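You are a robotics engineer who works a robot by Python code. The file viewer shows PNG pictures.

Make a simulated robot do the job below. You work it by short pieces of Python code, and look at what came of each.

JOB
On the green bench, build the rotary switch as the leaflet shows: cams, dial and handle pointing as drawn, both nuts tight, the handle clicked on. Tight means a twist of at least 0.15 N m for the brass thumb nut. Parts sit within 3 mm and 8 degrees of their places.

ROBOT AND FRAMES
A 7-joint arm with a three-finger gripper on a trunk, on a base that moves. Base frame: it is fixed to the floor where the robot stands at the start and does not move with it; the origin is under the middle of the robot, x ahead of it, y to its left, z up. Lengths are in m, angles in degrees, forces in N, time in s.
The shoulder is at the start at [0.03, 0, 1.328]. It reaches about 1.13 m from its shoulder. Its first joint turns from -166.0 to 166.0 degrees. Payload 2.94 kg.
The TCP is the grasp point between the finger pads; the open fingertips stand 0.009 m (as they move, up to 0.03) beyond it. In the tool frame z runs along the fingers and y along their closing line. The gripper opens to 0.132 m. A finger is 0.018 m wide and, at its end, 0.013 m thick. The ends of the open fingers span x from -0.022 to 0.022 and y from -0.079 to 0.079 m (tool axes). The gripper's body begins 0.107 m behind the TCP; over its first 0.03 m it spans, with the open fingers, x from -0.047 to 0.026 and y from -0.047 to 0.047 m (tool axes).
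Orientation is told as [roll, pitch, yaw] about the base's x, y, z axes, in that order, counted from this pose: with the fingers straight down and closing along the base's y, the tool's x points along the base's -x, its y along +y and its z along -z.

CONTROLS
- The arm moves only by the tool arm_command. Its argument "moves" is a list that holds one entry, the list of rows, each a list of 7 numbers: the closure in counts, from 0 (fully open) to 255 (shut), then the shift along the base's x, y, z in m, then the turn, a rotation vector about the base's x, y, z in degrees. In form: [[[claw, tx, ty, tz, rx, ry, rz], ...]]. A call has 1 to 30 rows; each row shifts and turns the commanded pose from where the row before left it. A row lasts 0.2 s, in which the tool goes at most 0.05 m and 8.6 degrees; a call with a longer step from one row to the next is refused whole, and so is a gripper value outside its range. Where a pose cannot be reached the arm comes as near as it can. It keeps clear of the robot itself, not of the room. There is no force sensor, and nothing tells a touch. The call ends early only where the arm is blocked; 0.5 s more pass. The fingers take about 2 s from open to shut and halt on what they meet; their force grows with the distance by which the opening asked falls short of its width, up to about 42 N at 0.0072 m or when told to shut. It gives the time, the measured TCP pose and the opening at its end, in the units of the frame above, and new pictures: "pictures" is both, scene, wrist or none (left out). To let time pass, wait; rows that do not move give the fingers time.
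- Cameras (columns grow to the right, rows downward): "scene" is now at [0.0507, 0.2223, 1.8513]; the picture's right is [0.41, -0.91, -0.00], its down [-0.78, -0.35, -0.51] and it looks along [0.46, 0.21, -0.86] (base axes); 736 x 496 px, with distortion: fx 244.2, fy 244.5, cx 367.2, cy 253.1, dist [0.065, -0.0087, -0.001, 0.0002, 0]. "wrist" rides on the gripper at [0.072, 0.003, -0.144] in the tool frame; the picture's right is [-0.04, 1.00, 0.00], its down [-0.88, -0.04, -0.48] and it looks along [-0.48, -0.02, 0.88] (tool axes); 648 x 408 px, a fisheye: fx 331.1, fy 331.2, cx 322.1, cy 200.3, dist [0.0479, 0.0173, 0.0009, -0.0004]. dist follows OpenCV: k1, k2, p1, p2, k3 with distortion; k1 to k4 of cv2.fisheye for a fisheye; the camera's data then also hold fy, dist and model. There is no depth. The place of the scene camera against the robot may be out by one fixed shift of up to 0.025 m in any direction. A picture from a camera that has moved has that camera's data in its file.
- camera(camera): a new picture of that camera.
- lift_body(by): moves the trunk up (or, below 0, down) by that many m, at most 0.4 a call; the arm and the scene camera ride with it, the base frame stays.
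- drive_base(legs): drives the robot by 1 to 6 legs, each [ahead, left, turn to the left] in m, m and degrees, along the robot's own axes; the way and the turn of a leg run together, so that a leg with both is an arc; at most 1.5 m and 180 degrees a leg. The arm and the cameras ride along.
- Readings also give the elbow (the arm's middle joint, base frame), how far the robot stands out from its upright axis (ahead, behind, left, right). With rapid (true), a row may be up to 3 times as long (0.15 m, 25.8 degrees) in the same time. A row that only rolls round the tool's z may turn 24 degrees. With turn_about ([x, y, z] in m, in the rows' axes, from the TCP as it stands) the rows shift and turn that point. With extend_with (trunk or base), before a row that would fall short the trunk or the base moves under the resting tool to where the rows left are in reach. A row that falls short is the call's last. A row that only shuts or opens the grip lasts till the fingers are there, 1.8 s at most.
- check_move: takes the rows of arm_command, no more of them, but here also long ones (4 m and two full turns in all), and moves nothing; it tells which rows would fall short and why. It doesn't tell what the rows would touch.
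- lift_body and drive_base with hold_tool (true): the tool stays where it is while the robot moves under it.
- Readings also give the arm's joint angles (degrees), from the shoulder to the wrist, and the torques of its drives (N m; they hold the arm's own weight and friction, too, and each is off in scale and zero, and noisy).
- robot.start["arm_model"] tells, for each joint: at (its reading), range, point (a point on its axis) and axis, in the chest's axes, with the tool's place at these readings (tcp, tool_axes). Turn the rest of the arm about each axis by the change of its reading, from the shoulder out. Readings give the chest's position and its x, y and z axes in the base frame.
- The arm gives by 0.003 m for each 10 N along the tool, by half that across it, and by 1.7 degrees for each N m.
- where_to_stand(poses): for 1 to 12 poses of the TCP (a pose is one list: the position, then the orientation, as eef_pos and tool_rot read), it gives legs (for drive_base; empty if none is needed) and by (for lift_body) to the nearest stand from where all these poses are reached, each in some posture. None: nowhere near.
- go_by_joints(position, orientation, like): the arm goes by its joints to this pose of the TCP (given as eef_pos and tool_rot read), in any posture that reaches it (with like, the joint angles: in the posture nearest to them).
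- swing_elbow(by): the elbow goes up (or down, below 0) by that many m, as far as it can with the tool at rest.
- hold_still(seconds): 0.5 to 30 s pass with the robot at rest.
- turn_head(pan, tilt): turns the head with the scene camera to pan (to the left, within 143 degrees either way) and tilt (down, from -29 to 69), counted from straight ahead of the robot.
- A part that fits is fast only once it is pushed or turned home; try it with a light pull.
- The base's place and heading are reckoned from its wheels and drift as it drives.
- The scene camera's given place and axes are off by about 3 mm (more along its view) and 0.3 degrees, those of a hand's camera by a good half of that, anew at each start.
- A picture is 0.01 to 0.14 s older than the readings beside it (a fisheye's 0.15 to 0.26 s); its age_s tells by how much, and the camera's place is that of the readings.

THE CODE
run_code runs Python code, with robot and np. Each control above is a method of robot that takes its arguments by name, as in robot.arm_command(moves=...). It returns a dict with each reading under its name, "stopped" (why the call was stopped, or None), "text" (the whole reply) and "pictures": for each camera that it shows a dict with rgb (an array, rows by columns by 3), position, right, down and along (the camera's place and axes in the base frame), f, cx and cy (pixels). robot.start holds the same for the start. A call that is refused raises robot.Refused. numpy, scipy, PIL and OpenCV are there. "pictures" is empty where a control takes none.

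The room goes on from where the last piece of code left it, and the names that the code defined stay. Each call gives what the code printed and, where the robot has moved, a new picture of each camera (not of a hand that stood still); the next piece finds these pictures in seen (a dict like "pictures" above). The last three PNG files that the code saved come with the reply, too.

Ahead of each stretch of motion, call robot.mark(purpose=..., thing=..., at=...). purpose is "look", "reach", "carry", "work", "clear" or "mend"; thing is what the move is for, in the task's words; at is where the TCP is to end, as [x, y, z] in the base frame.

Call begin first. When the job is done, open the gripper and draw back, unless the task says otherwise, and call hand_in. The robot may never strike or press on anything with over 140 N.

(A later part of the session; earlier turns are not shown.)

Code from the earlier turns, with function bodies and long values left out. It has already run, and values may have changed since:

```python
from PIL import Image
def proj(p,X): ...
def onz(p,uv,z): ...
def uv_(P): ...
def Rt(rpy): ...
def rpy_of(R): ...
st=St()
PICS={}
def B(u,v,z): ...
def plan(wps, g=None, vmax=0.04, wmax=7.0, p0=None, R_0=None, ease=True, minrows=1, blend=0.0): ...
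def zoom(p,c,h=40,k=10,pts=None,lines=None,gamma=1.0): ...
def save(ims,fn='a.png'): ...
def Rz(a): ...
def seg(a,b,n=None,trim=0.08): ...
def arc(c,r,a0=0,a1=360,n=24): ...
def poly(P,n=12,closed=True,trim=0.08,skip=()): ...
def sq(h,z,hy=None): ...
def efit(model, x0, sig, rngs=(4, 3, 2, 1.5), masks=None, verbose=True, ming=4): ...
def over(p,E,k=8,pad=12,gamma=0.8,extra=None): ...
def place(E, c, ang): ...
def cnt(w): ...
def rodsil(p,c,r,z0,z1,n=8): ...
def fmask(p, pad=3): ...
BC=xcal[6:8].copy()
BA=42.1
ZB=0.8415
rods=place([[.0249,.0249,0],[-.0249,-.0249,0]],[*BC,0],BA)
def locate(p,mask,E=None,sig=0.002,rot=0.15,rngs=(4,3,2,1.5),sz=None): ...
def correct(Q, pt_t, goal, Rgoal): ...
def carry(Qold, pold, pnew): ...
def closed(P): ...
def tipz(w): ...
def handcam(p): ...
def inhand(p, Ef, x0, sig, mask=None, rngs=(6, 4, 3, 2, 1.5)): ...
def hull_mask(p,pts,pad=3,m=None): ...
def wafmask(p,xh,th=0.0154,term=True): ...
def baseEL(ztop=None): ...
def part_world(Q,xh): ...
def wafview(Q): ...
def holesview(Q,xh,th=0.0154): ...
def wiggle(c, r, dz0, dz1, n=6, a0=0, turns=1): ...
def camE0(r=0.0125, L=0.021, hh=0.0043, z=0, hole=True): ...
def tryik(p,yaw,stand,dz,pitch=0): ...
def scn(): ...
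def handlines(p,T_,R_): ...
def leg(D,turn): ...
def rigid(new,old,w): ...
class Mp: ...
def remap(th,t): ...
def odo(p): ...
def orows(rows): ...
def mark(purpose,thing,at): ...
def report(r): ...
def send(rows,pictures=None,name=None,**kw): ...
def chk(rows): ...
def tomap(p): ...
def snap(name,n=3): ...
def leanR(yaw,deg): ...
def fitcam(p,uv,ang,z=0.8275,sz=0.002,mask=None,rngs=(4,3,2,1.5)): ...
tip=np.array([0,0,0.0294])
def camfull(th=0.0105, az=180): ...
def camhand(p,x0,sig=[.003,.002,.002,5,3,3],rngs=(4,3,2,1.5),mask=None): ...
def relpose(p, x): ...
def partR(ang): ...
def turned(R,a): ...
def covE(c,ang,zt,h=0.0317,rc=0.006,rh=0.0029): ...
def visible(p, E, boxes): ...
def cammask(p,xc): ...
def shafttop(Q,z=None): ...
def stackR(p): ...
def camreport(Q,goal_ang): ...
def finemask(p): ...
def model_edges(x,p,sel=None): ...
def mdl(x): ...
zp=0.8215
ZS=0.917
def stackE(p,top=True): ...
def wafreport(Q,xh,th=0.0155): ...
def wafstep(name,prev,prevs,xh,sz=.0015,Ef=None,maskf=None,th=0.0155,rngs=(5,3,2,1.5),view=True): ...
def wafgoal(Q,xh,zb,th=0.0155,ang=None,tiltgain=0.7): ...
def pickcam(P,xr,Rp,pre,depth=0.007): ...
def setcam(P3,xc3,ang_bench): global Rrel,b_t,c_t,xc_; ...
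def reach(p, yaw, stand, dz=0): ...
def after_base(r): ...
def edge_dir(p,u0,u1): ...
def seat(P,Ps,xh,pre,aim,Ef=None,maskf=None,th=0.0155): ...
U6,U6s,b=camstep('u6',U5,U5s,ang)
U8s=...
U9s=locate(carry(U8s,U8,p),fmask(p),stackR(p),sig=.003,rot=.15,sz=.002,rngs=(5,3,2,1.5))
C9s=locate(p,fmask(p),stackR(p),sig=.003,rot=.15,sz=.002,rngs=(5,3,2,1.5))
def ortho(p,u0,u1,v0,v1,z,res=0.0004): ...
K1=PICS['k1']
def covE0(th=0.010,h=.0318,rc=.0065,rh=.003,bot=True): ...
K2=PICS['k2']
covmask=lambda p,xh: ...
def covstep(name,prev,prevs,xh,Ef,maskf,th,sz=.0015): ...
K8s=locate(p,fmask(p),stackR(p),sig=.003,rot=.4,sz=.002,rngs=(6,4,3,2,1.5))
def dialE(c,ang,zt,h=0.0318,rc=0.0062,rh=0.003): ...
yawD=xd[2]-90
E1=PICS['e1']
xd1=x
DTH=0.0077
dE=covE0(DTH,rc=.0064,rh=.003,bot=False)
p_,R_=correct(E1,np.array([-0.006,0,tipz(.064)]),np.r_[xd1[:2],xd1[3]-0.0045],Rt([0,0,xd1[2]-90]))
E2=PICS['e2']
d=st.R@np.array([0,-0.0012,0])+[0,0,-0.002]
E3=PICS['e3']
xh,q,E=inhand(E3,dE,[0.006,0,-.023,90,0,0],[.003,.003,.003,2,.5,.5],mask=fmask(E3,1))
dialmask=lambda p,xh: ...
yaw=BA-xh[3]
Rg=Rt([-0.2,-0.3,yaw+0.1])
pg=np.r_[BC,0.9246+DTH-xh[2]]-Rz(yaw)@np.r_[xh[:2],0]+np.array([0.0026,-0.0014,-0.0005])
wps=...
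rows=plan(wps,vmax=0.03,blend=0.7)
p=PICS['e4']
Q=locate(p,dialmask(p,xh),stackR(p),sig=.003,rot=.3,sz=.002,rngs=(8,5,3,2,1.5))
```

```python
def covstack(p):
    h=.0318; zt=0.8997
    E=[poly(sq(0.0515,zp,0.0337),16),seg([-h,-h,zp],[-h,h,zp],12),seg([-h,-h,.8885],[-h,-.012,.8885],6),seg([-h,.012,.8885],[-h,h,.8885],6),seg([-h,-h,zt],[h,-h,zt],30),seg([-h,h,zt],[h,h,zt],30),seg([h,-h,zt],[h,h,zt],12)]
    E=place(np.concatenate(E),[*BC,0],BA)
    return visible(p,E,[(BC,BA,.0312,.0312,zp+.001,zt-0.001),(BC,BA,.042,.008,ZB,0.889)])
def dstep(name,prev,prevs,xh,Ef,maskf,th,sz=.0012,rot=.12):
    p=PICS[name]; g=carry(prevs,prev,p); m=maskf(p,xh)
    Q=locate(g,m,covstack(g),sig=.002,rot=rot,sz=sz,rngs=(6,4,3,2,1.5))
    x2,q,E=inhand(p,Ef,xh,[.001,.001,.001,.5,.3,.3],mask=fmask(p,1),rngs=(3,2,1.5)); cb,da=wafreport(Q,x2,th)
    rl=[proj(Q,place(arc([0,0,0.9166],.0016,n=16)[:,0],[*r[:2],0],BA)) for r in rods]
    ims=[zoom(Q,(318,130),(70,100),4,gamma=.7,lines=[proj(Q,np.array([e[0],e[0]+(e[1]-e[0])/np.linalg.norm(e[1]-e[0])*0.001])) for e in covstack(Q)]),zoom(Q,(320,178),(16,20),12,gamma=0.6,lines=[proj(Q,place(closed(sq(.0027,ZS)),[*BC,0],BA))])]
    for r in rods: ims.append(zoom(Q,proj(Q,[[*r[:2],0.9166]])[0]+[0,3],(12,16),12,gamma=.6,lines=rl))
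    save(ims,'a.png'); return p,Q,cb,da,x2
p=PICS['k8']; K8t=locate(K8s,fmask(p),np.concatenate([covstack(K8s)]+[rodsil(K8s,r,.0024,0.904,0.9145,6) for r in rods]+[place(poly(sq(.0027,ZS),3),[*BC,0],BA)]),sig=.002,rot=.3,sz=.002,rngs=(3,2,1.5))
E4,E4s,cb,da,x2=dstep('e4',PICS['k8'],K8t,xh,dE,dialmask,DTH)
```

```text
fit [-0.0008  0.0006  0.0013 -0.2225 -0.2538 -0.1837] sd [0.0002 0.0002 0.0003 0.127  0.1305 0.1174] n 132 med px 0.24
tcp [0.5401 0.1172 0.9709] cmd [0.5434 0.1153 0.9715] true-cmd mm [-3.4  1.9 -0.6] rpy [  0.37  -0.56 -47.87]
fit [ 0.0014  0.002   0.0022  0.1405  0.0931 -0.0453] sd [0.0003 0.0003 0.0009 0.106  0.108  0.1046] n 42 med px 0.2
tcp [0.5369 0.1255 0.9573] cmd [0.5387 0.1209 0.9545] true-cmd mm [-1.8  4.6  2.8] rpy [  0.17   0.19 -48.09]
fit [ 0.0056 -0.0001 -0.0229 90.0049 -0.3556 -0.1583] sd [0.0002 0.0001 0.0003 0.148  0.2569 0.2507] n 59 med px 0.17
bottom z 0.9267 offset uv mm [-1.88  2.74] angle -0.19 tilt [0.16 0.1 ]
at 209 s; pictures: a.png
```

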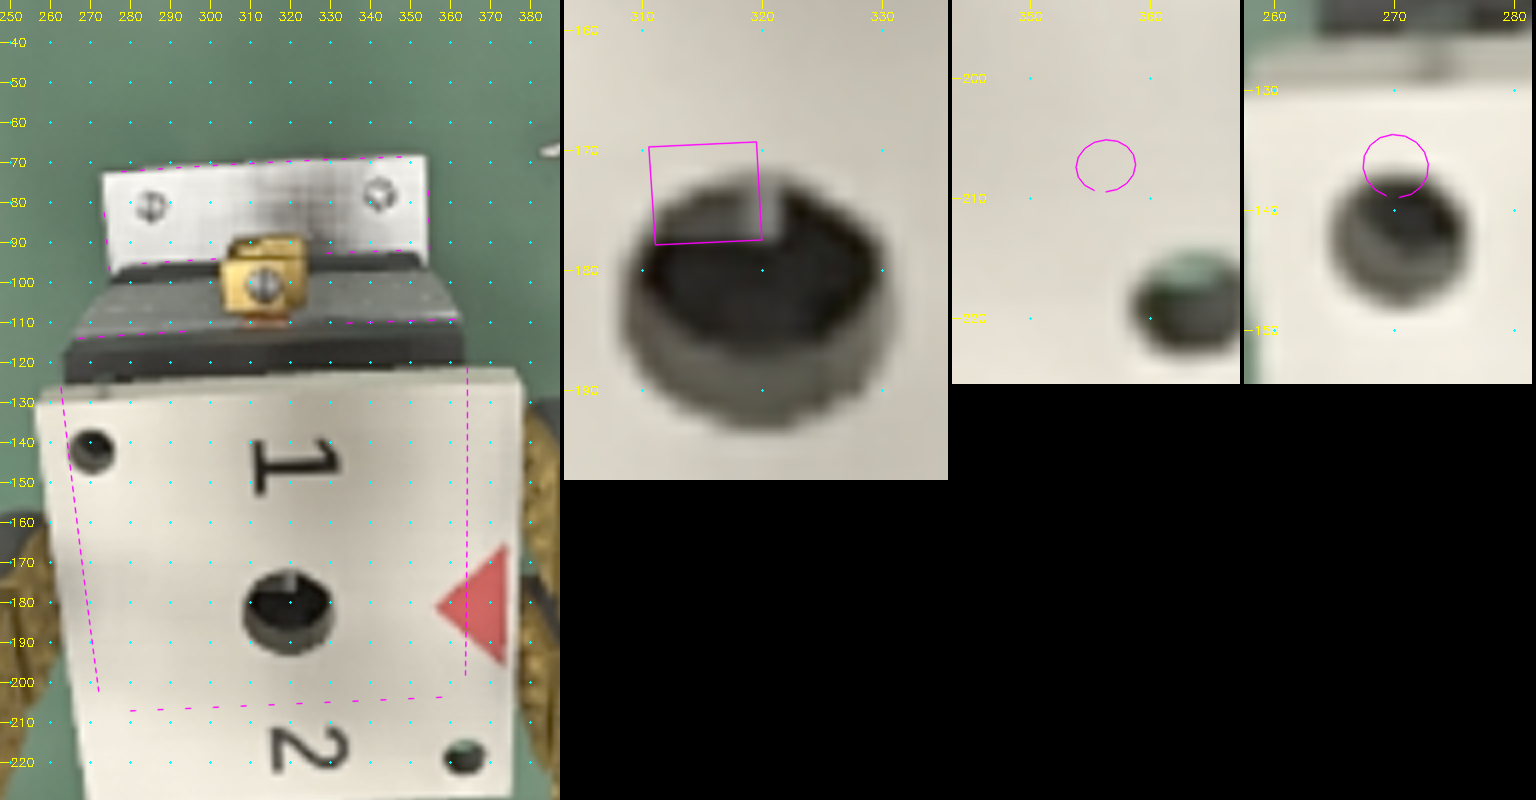

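```python
xh=np.array(x2)
send(plan([(st.p+B(0.0015,-0.0022,-0.005),Rz(0.15)@st.R),(st.p+B(0.0015,-0.0022,-0.0085),)],vmax=0.004),name='e5')
E5,E5s,cb,da,x2=dstep('e5',E4,E4s,xh,dE,dialmask,DTH)
```

```text
t 209.6 pos [0.5367 0.1193 0.9482] rot [  0.    0.  -47.7] open 0.0639 err mm [-1.4  1.   2.2] stopped None
   q [-1.4, -5.7, 43.6, 110.6, 0.1, 31.4, 91.0] tq [1.53, -16.56, -17.43, -5.74, 0.17, 0.58, -0.12]
fit [-0.0005 -0.0035 -0.0001 -0.0385 -0.0106 -0.0356] sd [0.0003 0.0003 0.0008 0.1048 0.1074 0.1031] n 42 med px 0.19
tcp [0.5345 0.1203 0.9506] cmd [0.5381 0.1183 0.946 ] true-cmd mm [-3.6  2.   4.5] rpy [  0.31   0.06 -47.95]
fit [ 0.0055 -0.     -0.0228 89.981  -0.3868 -0.1098] sd [0.0002 0.0001 0.0003 0.1486 0.2597 0.2532] n 58 med px 0.19
bottom z 0.9201 offset uv mm [ 0.44 -2.45] angle -0.07 tilt [0.02 0.1 ]
at 210 s; pictures: scene, wrist, a.png
```

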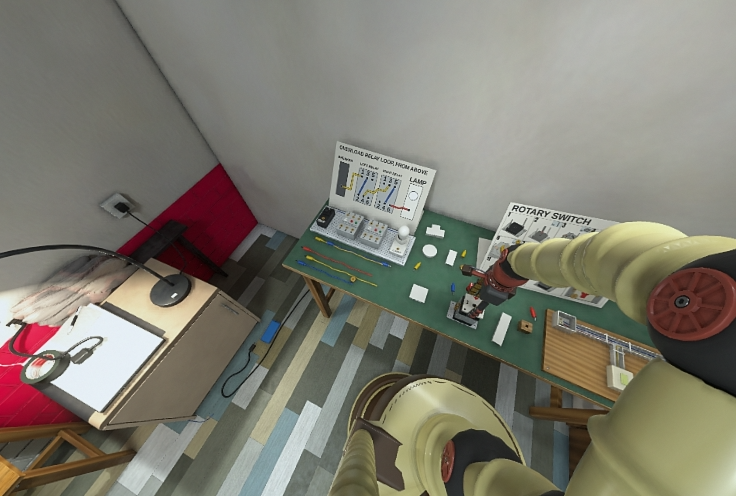

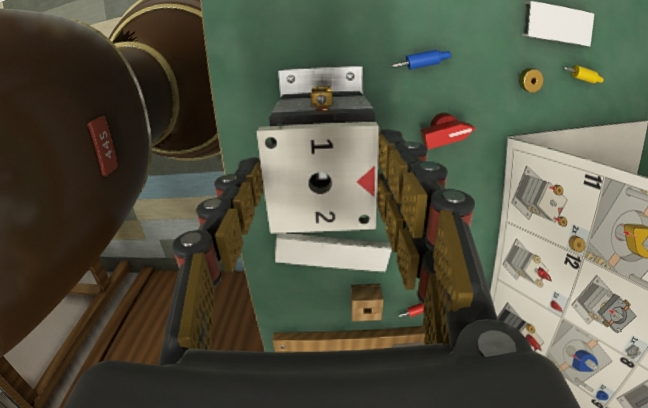

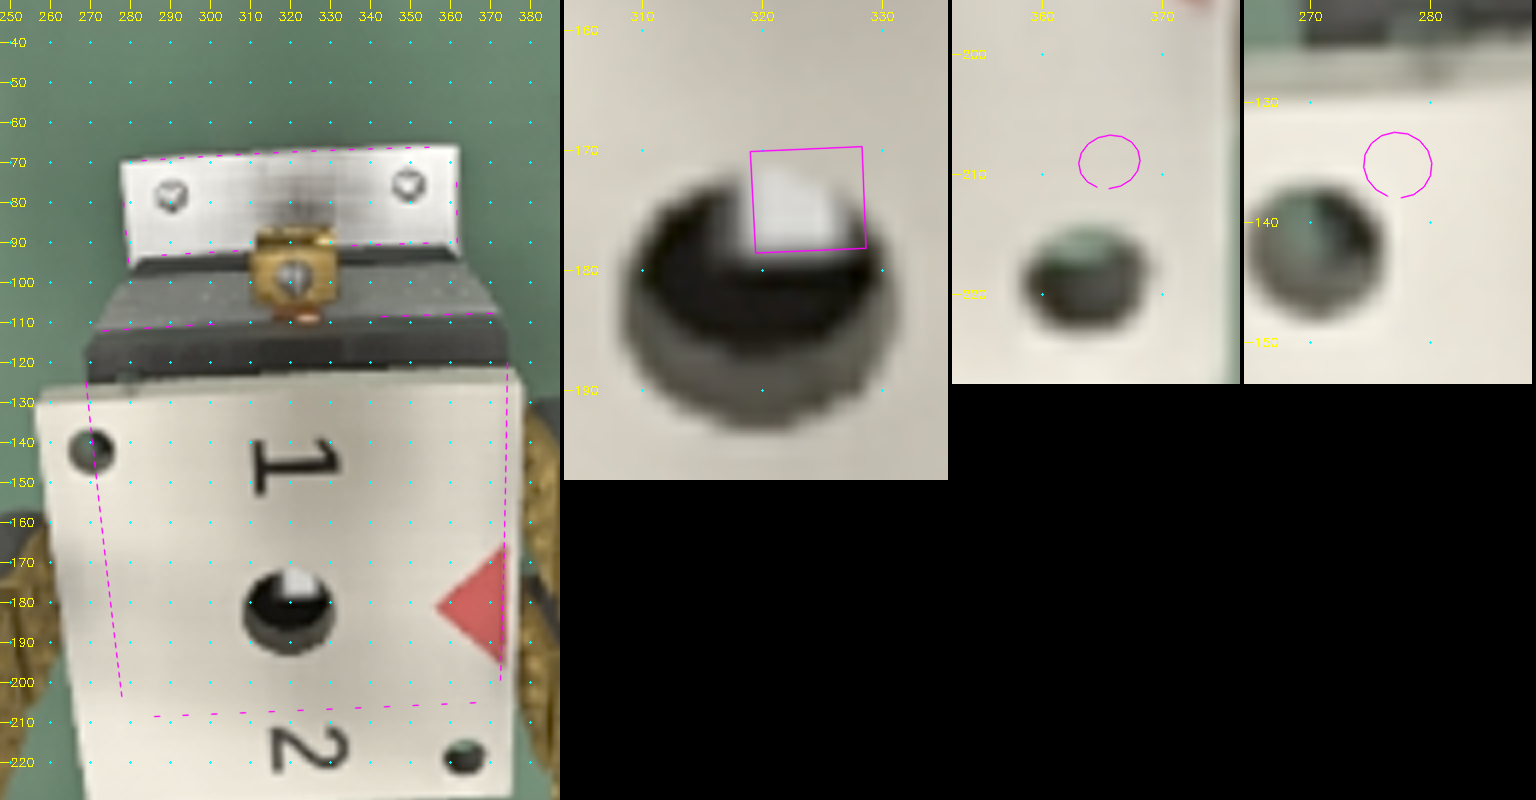

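```python
send([[255,*np.round(B(0,0.0007,0.0015),6),0,0,0],[255,*np.round(B(-0.0002,0.0007,0.0),6),0,0,0],[255,0,0,0,0,0,0]],name='e6')
E6,E6s,cb,da,x2=dstep('e6',E5,E5s,xh,dE,dialmask,DTH)
```

```text
t 210.4 pos [0.5374 0.1194 0.9502] rot [ -0.2   0.1 -47.7] open 0.0639 err mm [-1.6  0.   2.7] stopped None
   q [-1.5, -5.6, 43.5, 110.5, 0.2, 31.6, 91.1] tq [1.97, -16.96, -19.08, -7.42, 0.19, 0.28, -0.21]
fit [-0.0002  0.0007 -0.0019 -0.0767 -0.0754 -0.0061] sd [0.0003 0.0003 0.0008 0.1043 0.1072 0.102 ] n 42 med px 0.18
tcp [0.5349 0.1211 0.9496] cmd [0.539  0.1194 0.9475] true-cmd mm [-4.1  1.8  2.1] rpy [  0.1    0.03 -48.05]
fit [ 0.0055  0.     -0.0228 89.987  -0.4223 -0.1323] sd [0.0002 0.0001 0.0003 0.1487 0.2616 0.2549] n 58 med px 0.19
bottom z 0.9191 offset uv mm [ 0.07 -1.63] angle -0.16 tilt [0.17 0.29]
at 210 s; pictures: scene, wrist, a.png
```

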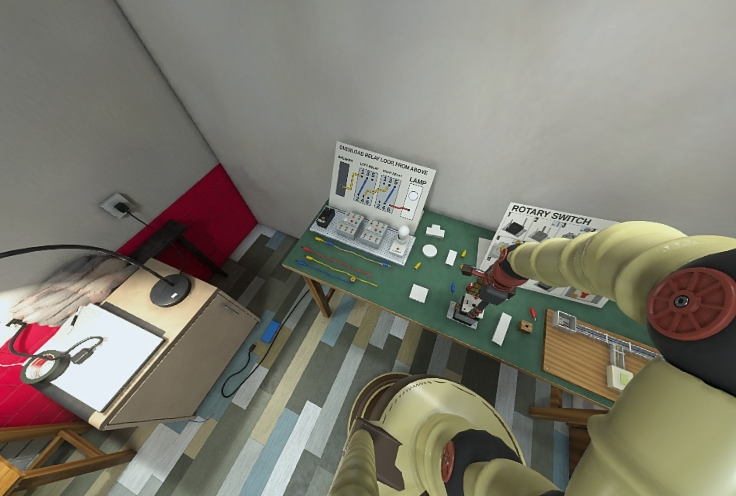

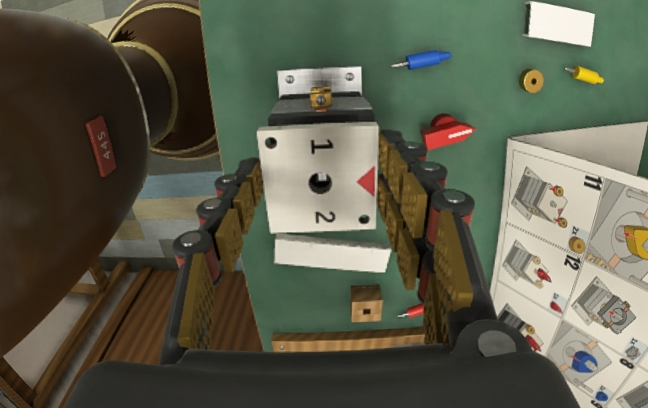

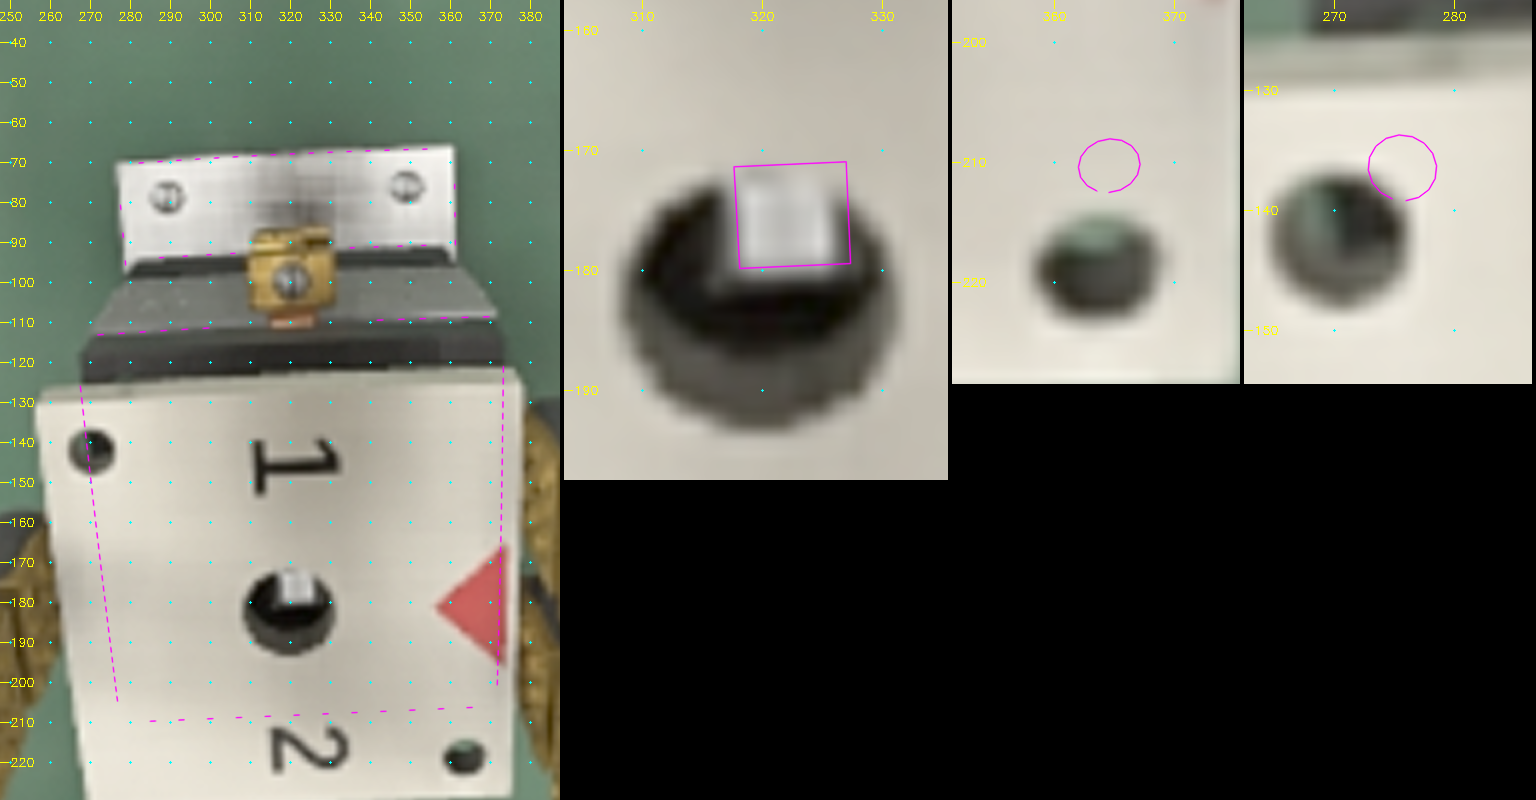

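```python
c=st.p+B(0.0001,0.0012,0)
send(wiggle(c,0.0006,0.0,-0.0045,a0=90),name='e7')
E7,E7s,cb,da,x2=dstep('e7',E6,E6s,xh,dE,dialmask,DTH)
```

```text
t 212.3 pos [0.5378 0.1214 0.9447] rot [ -0.2   0.1 -47.7] open 0.0639 err mm [-2.1  1.3  1.7] stopped None
   q [-1.5, -5.0, 43.8, 110.2, 0.3, 31.0, 91.0] tq [1.44, -17.77, -18.98, -7.51, 0.06, 0.03, -0.15]
fit [ 0.0004 -0.001   0.0001  0.0256  0.0312  0.0289] sd [0.0003 0.0003 0.0008 0.1047 0.1076 0.1027] n 42 med px 0.21
tcp [0.5355 0.1213 0.9447] cmd [0.54   0.1201 0.943 ] true-cmd mm [-4.4  1.2  1.6] rpy [  0.12   0.05 -47.98]
fit [ 0.0055 -0.     -0.0228 89.9824 -0.4222 -0.1808] sd [0.0002 0.0001 0.0003 0.1543 0.2579 0.2519] n 57 med px 0.18
bottom z 0.9142 offset uv mm [ 0.36 -1.1 ] angle -0.1 tilt [0.14 0.3 ]
at 212 s; pictures: scene, wrist, a.png
```

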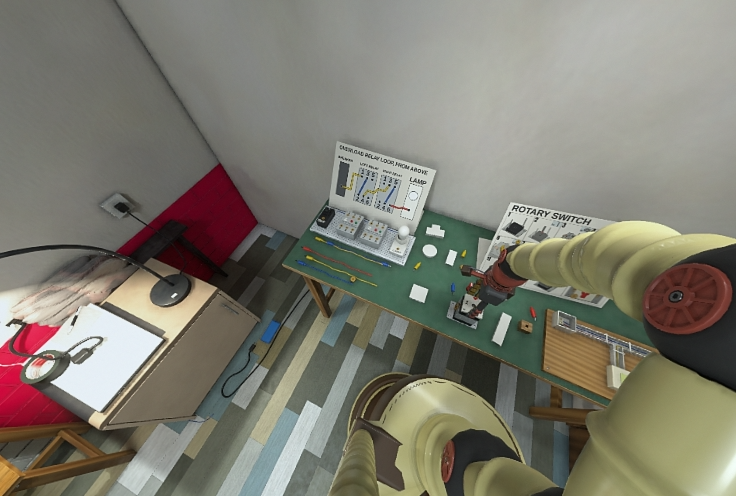

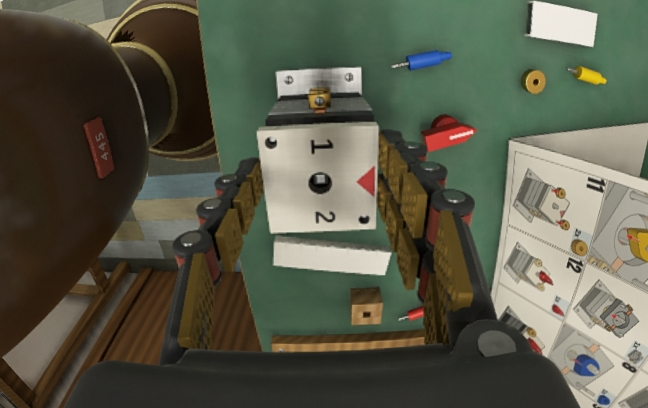

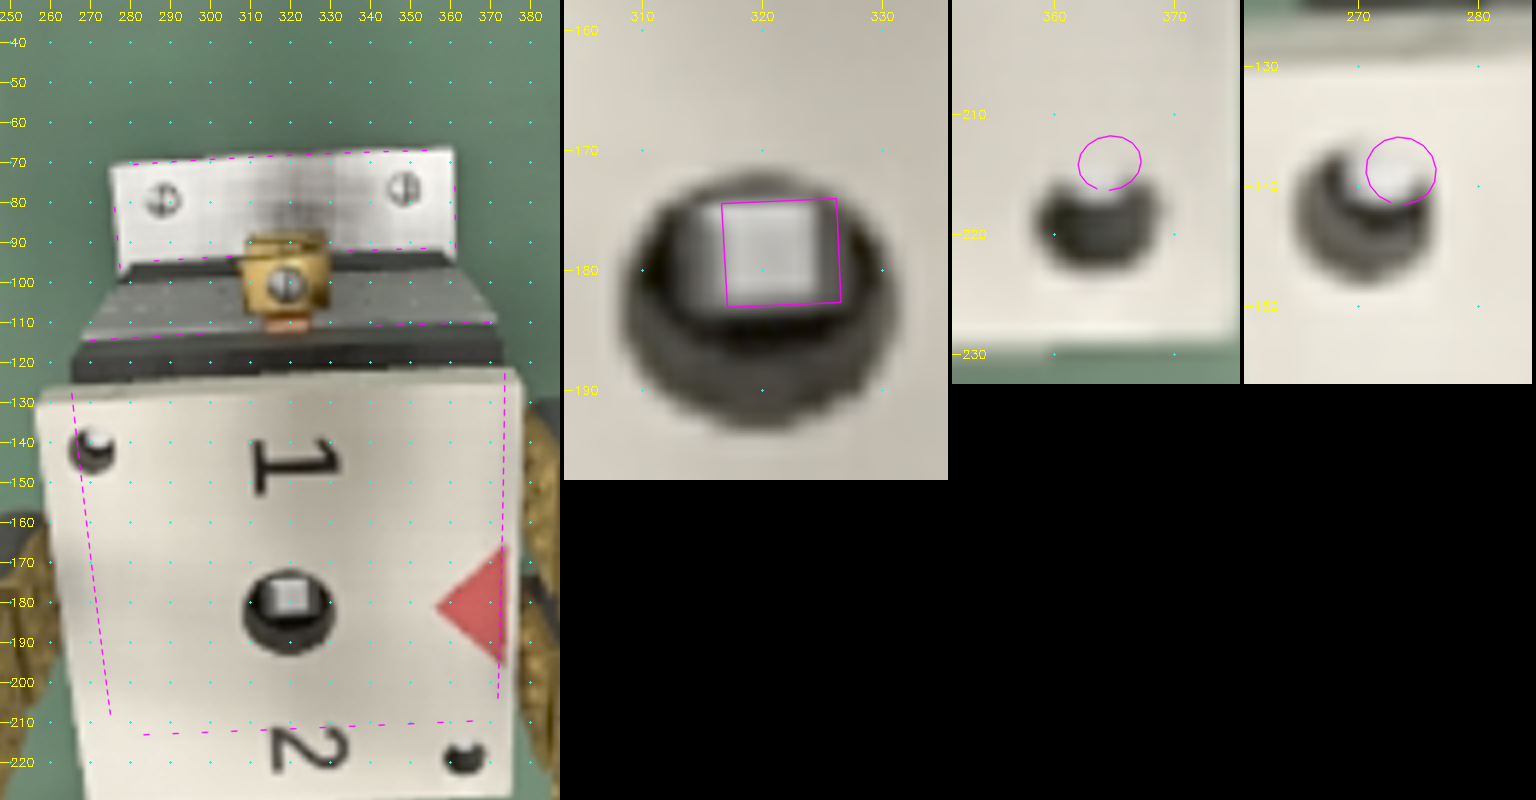

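```python
send(plan([(st.p+B(0,0.0002,-0.0155),)],vmax=0.005),name='e8')
E8,E8s,cb,da,x2=dstep('e8',E7,E7s,xh,dE,dialmask,DTH)
```

```text
t 213.4 pos [0.5398 0.1198 0.9307] rot [ -0.1   0.  -47.7] open 0.0639 err mm [-0.3 -0.4  3.2] stopped None
   q [-1.4, -3.8, 44.9, 109.7, 0.1, 29.1, 91.1] tq [2.49, -16.47, -17.09, -5.71, -0.18, 0.15, -0.19]
fit [-0.0011  0.0012  0.001   0.0579  0.0454 -0.0203] sd [0.0003 0.0003 0.0008 0.1053 0.1075 0.1008] n 41 med px 0.19
tcp [0.5357 0.1218 0.932 ] cmd [0.5401 0.1202 0.9275] true-cmd mm [-4.4  1.6  4.4] rpy [  0.23   0.04 -48.01]
fit [ 0.0055 -0.     -0.0227 89.909  -0.3696 -0.1937] sd [0.0002 0.0001 0.0004 0.1613 0.2631 0.2537] n 59 med px 0.22
bottom z 0.9016 offset uv mm [ 0.06 -0.57] angle -0.2 tilt [0.   0.21]
at 213 s; pictures: scene, wrist, a.png
```

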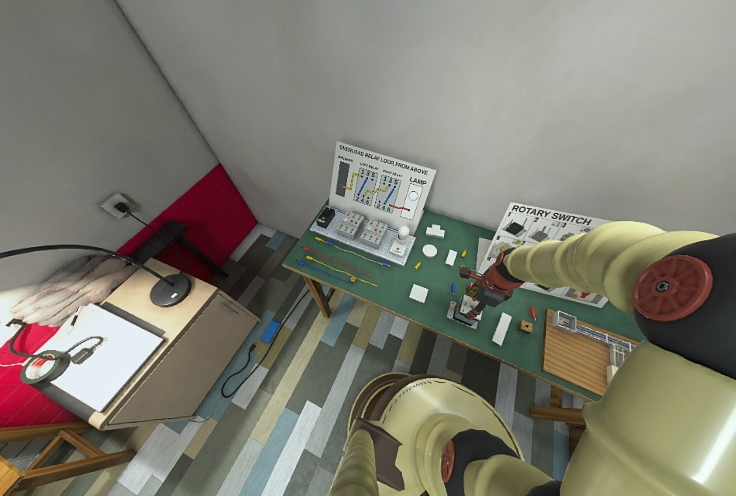

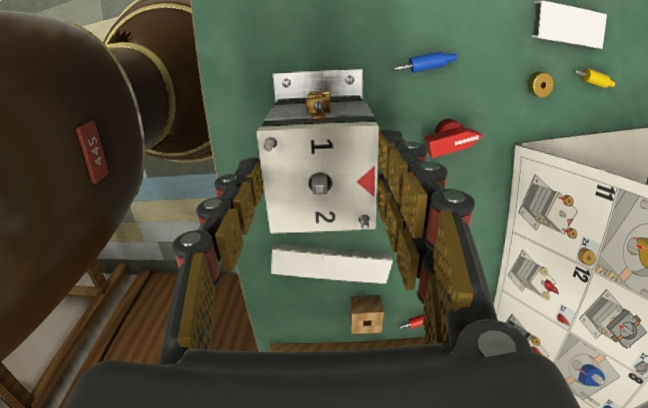

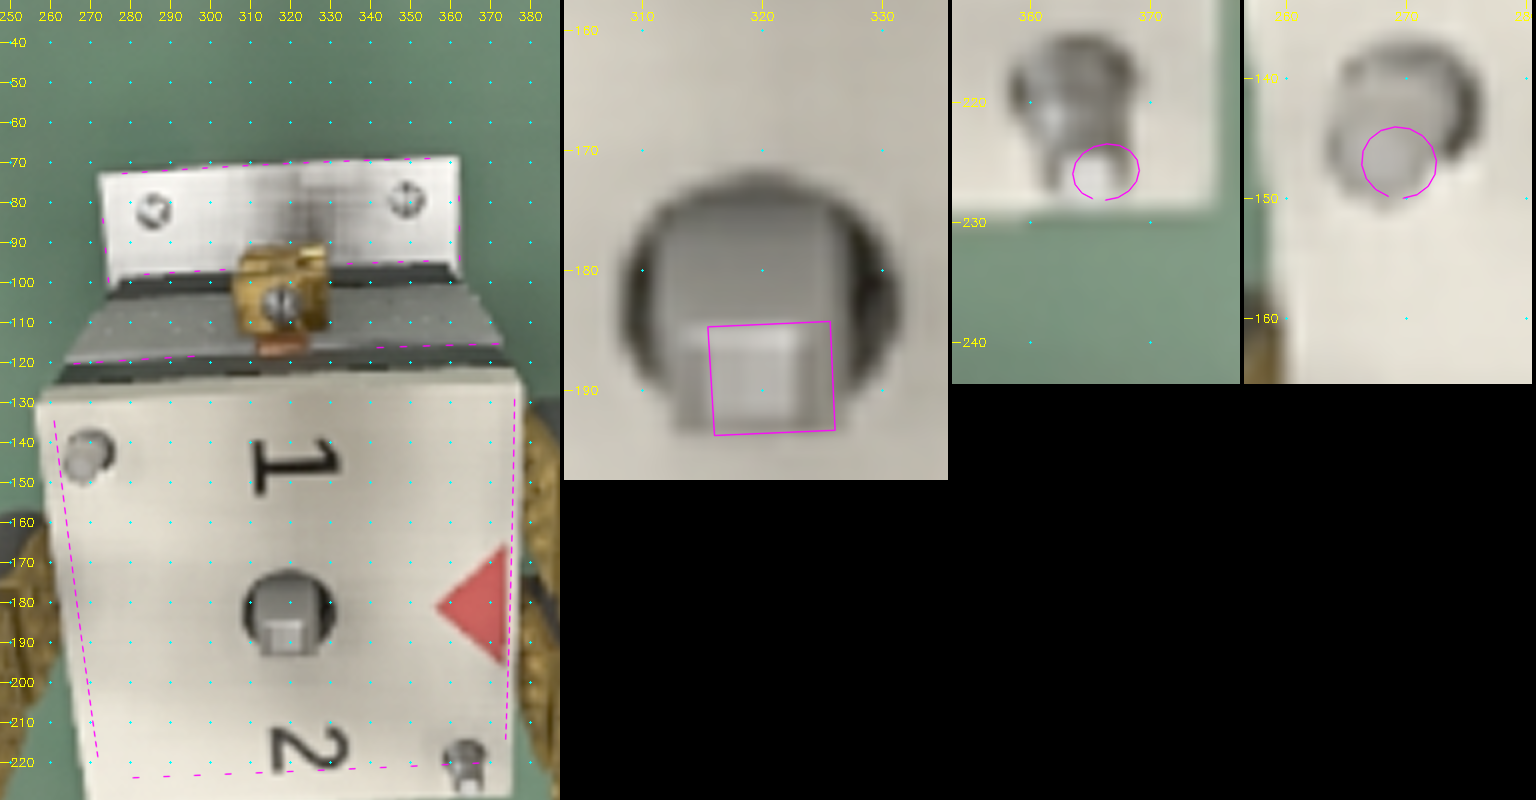

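```python
mark('clear','dial',st.p+[0,0,0.045])
send([[cnt(0.074),0,0,0.002,0,0,0]])
send(plan([(st.p+[0,0,0.043],)],vmax=0.022),name='e9')
ZD=0.9075
def dialstack(p,rodsv=True):
    h=.0318; zt=ZD
    E=[poly(sq(0.0515,zp,0.0337),16),poly(sq(h,zt),14),arc([0,0,zt],.0064,n=10)]
    E=place(np.concatenate(E),[*BC,0],BA)
    return visible(p,E,[(BC,BA,.0312,.0312,zp+.001,zt-0.001),(BC,BA,.042,.008,ZB,0.889),(BC,BA,.0045,.0045,zt,.917)])
p=PICS['e9']; g=carry(E8s,E8,p); E9s=locate(g,fmask(p),dialstack(g),sig=.003,rot=.3,sz=.002,rngs=(6,4,3,2,1.5))
Q=E9s
rl=[proj(Q,place(arc([0,0,0.9166],.0016,n=16)[:,0],[*r[:2],0],BA)) for r in rods]+[proj(Q,place(closed(sq(.0027,ZS)),[*BC,0],BA))]
save([zoom(Q,(318,125),(65,75),7,lines=rl+[proj(Q,np.array([e[0],e[0]+(e[1]-e[0])/np.linalg.norm(e[1]-e[0])*0.001])) for e in dialstack(Q)])],'a.png')
NB=np.array([0.647,0.2757])
save([zoom(q,proj(q,[[*NB,0.825]])[0],(20,20),10) for q in (K2,K1,U8s,E8s)],'b.png')
```

```text
t 214.2 pos [0.5386 0.1215 0.9285] rot [ -0.5  -0.2 -47.7] open 0.0728 err mm [-1.5  1.3 -1. ] stopped None
   q [-1.7, -3.5, 44.8, 109.5, -0.5, 29.5, 91.9] tq [1.68, -18.27, -19.21, -6.7, 0.01, 0.19, -0.17]
t 215.4 pos [0.5405 0.1207 0.9739] rot [ -0.5  -0.2 -47.7] open 0.0728 err mm [0.4 0.5 1.4] stopped None
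   q [-1.6, -7.1, 41.4, 110.7, -0.4, 35.3, 91.7] tq [2.2, -17.49, -19.01, -7.67, 0.04, 0.2, -0.21]
fit [-0.0007 -0.0007 -0.0041  0.0147 -0.0635  0.1514] sd [0.0002 0.0002 0.0003 0.1249 0.1288 0.1511] n 82 med px 0.19
tcp [0.5358 0.1216 0.9711] cmd [0.5401 0.1202 0.9725] true-cmd mm [-4.3  1.3 -1.4] rpy [ -0.05  -0.31 -47.89]
at 215 s; pictures: scene, wrist, a.png, b.png
```

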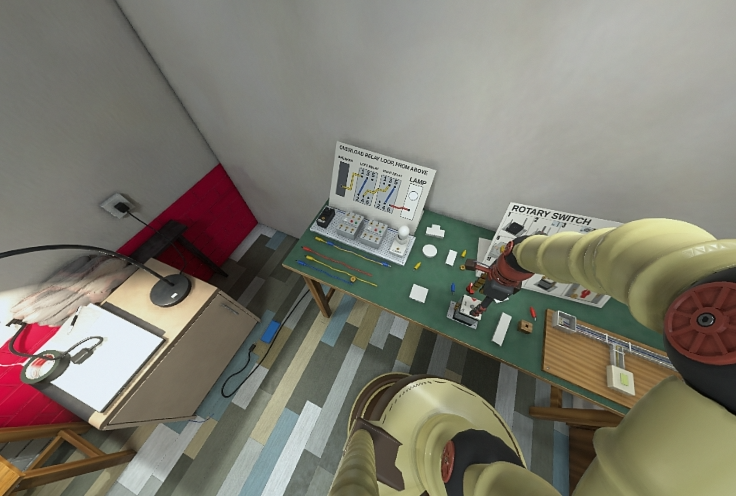

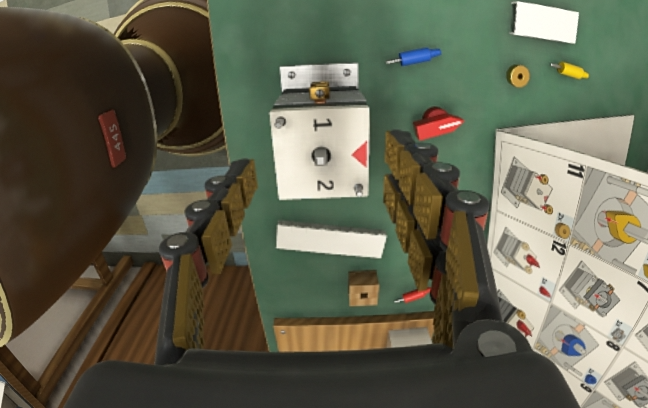

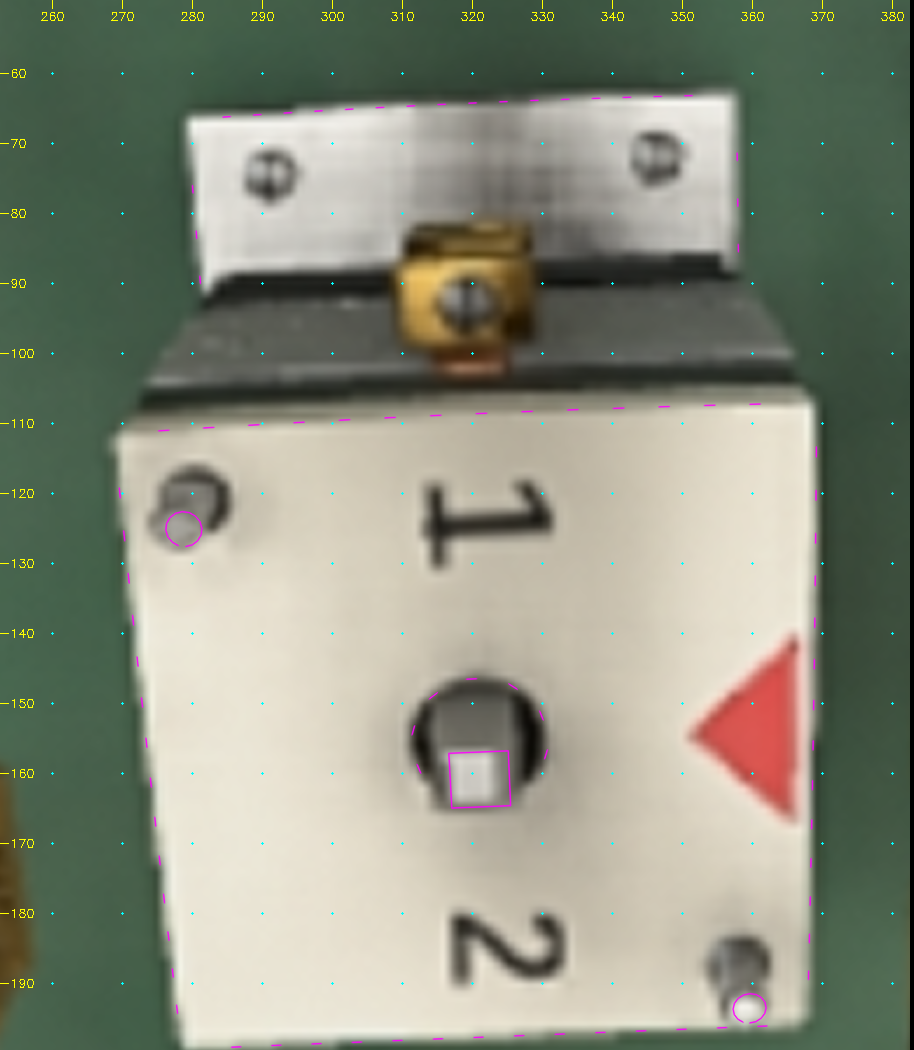

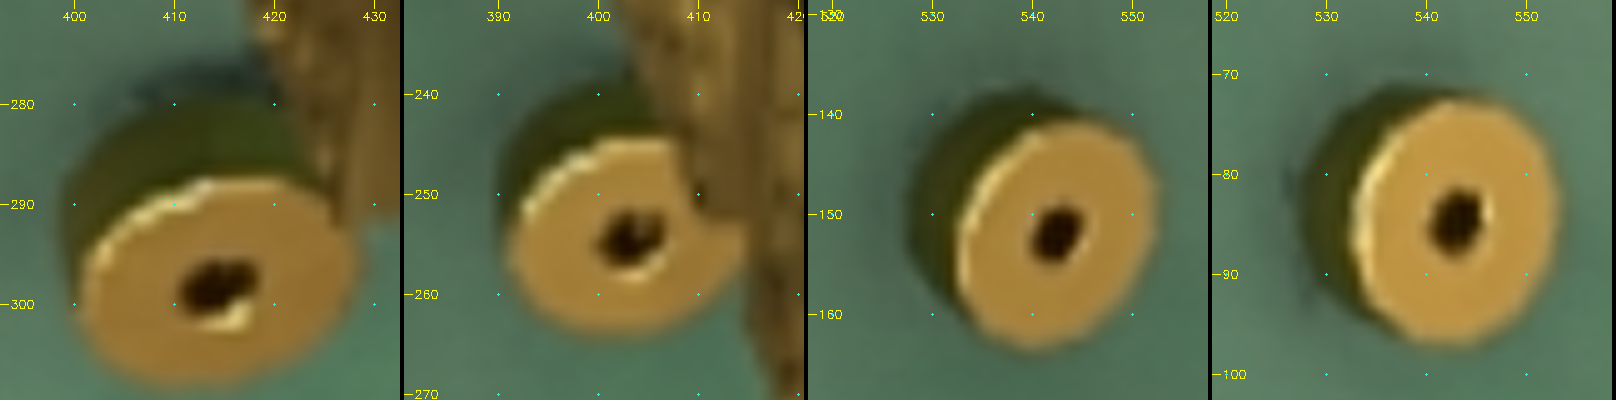

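```python
def nutE(p,c,zt,R=.0098,H=.0098,rh=.0026):
    d=p['position'][:2]-np.array(c[:2]); az=np.degrees(np.arctan2(d[1],d[0]))
    E=[arc([c[0],c[1],zt],R,az+100,az+260,12),arc([c[0],c[1],zt],R,az-80,az+80,12),arc([c[0],c[1],zt-H],R,az-65,az+65,10),arc([c[0],c[1],zt],rh,n=8)]
    return np.concatenate(E)
views=[U8s,U9s,U6s,E8s,E9s,K8t,C9s]
x=efit(lambda x:[(q,nutE(q,x[:2],x[2],x[3],x[4],x[5])) for q in views],[*NB,0.828,.0098,.0098,.0026],[.003,.003,.003,.001,.002,.0005],rngs=(4,3,2,1.5)); print(uv_(x[:2]))
save([over(q,nutE(q,x[:2],x[2],x[3],x[4],x[5]),9,pad=6) for q in views[:5]],'a.png')
# leaflet panels from wrist pictures
def flat(p,box,k,rot):
    im=Image.fromarray(p['rgb']).crop(box); im=im.resize((im.width*k,im.height*k),Image.BICUBIC).rotate(rot,expand=True); return np.array(im)
save([flat(E8s,(500,150,640,350),6,90)],'b.png')
```

```text
fit [0.6457 0.2751 0.8319 0.0101 0.0083 0.0025] sd [0.0002 0.0002 0.0004 0.0001 0.0002 0.0001] n 292 med px 0.27
[0.2264 0.6643]
at 215 s; pictures: a.png, b.png
```

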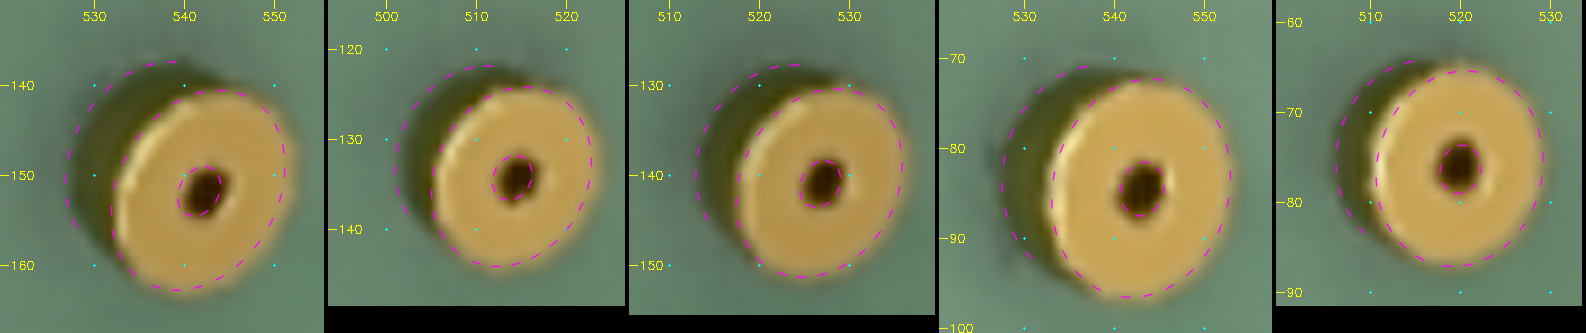

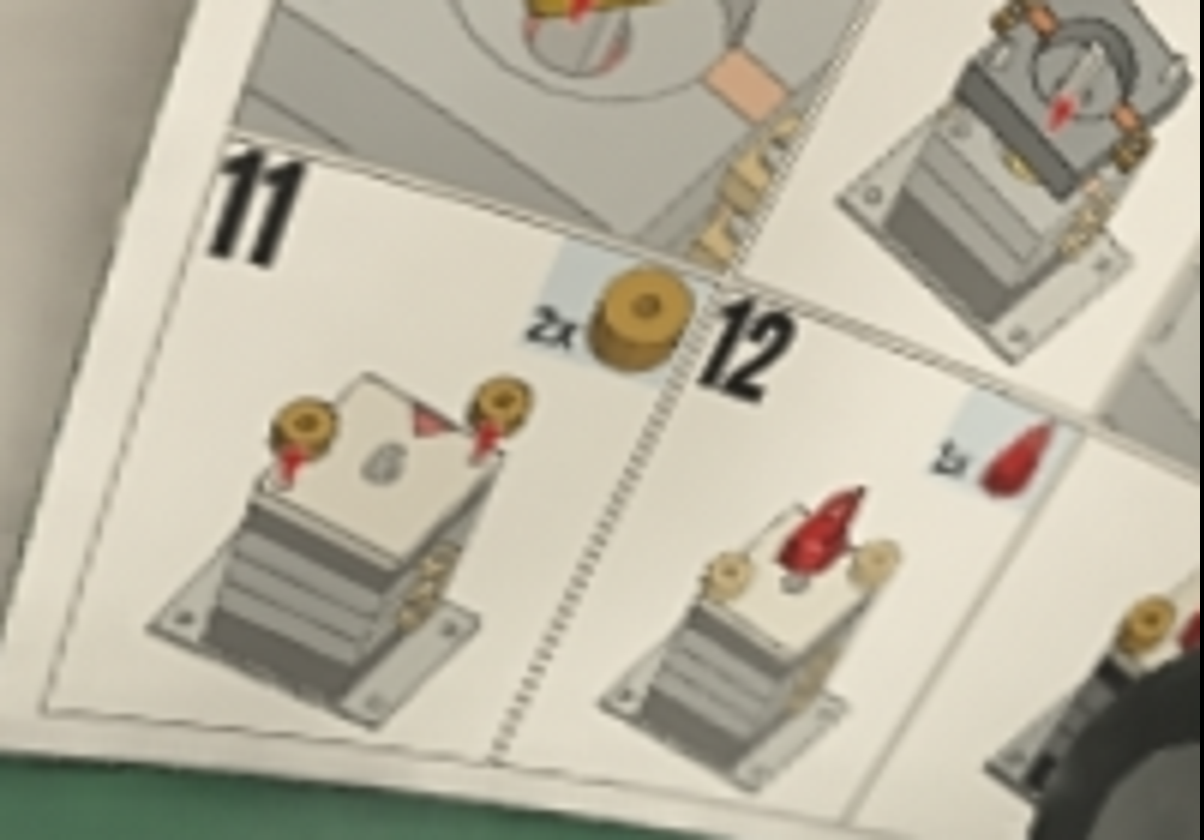

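```python
NB=np.array([0.6462,0.2754]); Rp=Rt([0,0,132])
goal=np.r_[NB,0.886]+np.array([0.0025,-0.001,0])
rows=plan([(B(0.235,0.56,0.965),Rt([0,0,30]),cnt(0.034)),(B(0.222,0.64,0.925),Rt([0,0,100])),(goal,Rp)],blend=1.5,vmax=0.035,wmax=8.2)
print(len(rows),chk(rows))
mark('reach','first thumb nut',np.r_[NB,0.852])
send(rows,name='n1')
N1=PICS['n1']
x=efit(lambda x:[(N1,nutE(N1,x[:2],x[2],x[3],x[4],x[5]))],[*NB,0.829,.0100,.0098,.0026],[.004,.004,.002,.0005,.002,.0005],rngs=(8,5,3,2,1.5),masks=[fmask(N1,1)]); xn=x
save([over(N1,nutE(N1,x[:2],x[2],x[3],x[4],x[5]),16,pad=8)],'a.png')
```

```text
every row is in reach
24 True
t 220.7 pos [0.6473 0.2754 0.8869] rot [  0.1   0.  132.3] open 0.0338 err mm [-1.4  1.   0.9] stopped None
   q [-5.2, 22.3, 37.5, 82.4, 0.0, 37.5, -85.0] tq [1.39, -30.1, -22.06, -8.15, 0.0, 0.12, -0.14]
fit [0.6476 0.2749 0.8288 0.0099 0.0013 0.0029] sd [0.0004 0.0006 0.0019 0.0001 0.0007 0.0001] n 42 med px 0.18
at 221 s; pictures: scene, wrist, a.png
```

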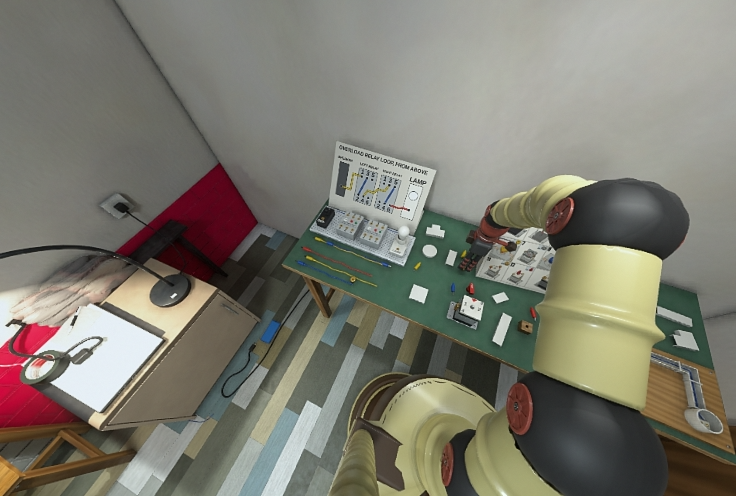

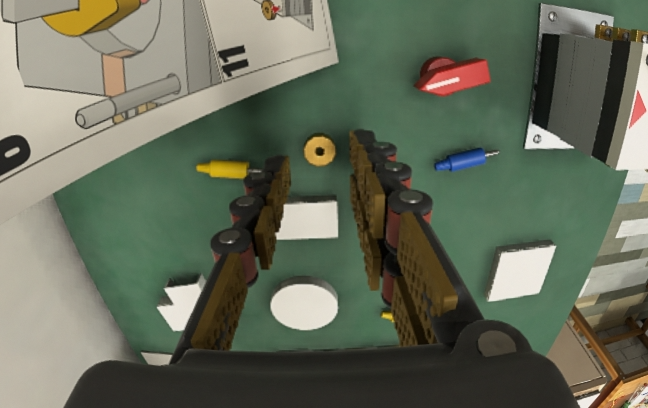

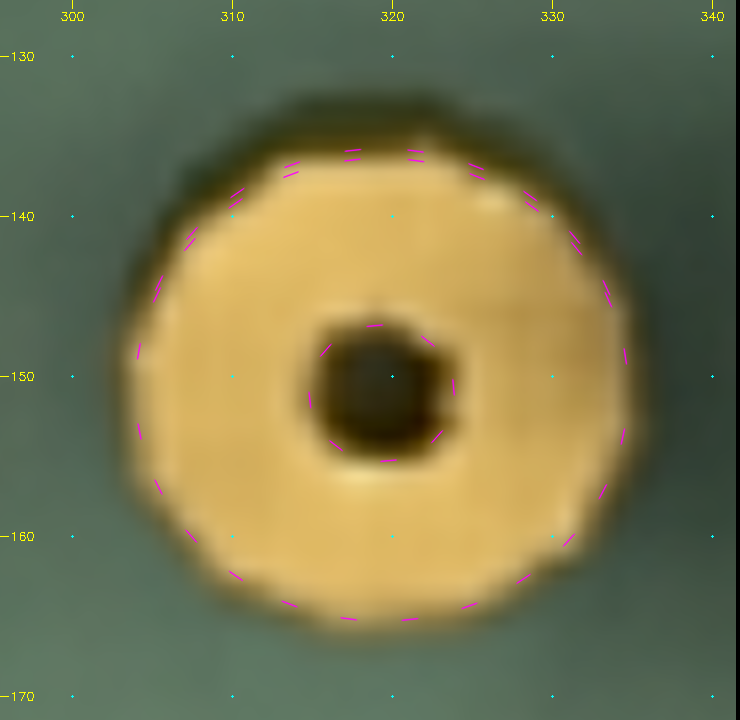

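```python
save([zoom(N1,(587,88),(60,85),6,gamma=.6)],'b.png')
c=onz(N1,[(319.2,151.0)],0.8278)[0]
p_,R_=correct(N1,tip,np.r_[c[:2],0.8278-0.006],Rp)
send(plan([(p_+[0,0,0.012],R_),(p_,)],vmax=0.01),name='n2')
N2=PICS['n2']
def nuthand(p,x0,sig,R=.0099,rh=.0028,mask=None,rngs=(6,4,3,2,1.5)):
    q=handcam(p)
    def E(x): return np.concatenate([arc(x[:3],R,0,360,28),arc(x[:3],rh,n=10)])
    x=efit(lambda x:[(q,E(x))],x0,sig,rngs=rngs,masks=[mask]); return x,q,E(x)
xn2,q,E=nuthand(N2,[0,0,-.0234],[.003,.003,.002],mask=fmask(N2,1))
save([over(q,E,12,pad=25)],'a.png')
```

```text
t 222.3 pos [0.6483 0.2751 0.8507] rot [  0.1   0.1 131.5] open 0.0338 err mm [-0.7  0.7  0.3] stopped None
   q [-5.2, 25.6, 38.7, 80.9, -0.1, 34.6, -84.4] tq [1.82, -30.65, -21.8, -8.04, 0.07, 0.11, -0.13]
fit [-0.0013 -0.0002 -0.0211] sd [0.0004 0.0001 0.0009] n 38 med px 0.17
at 222 s; pictures: scene, wrist, b.png, a.png
```

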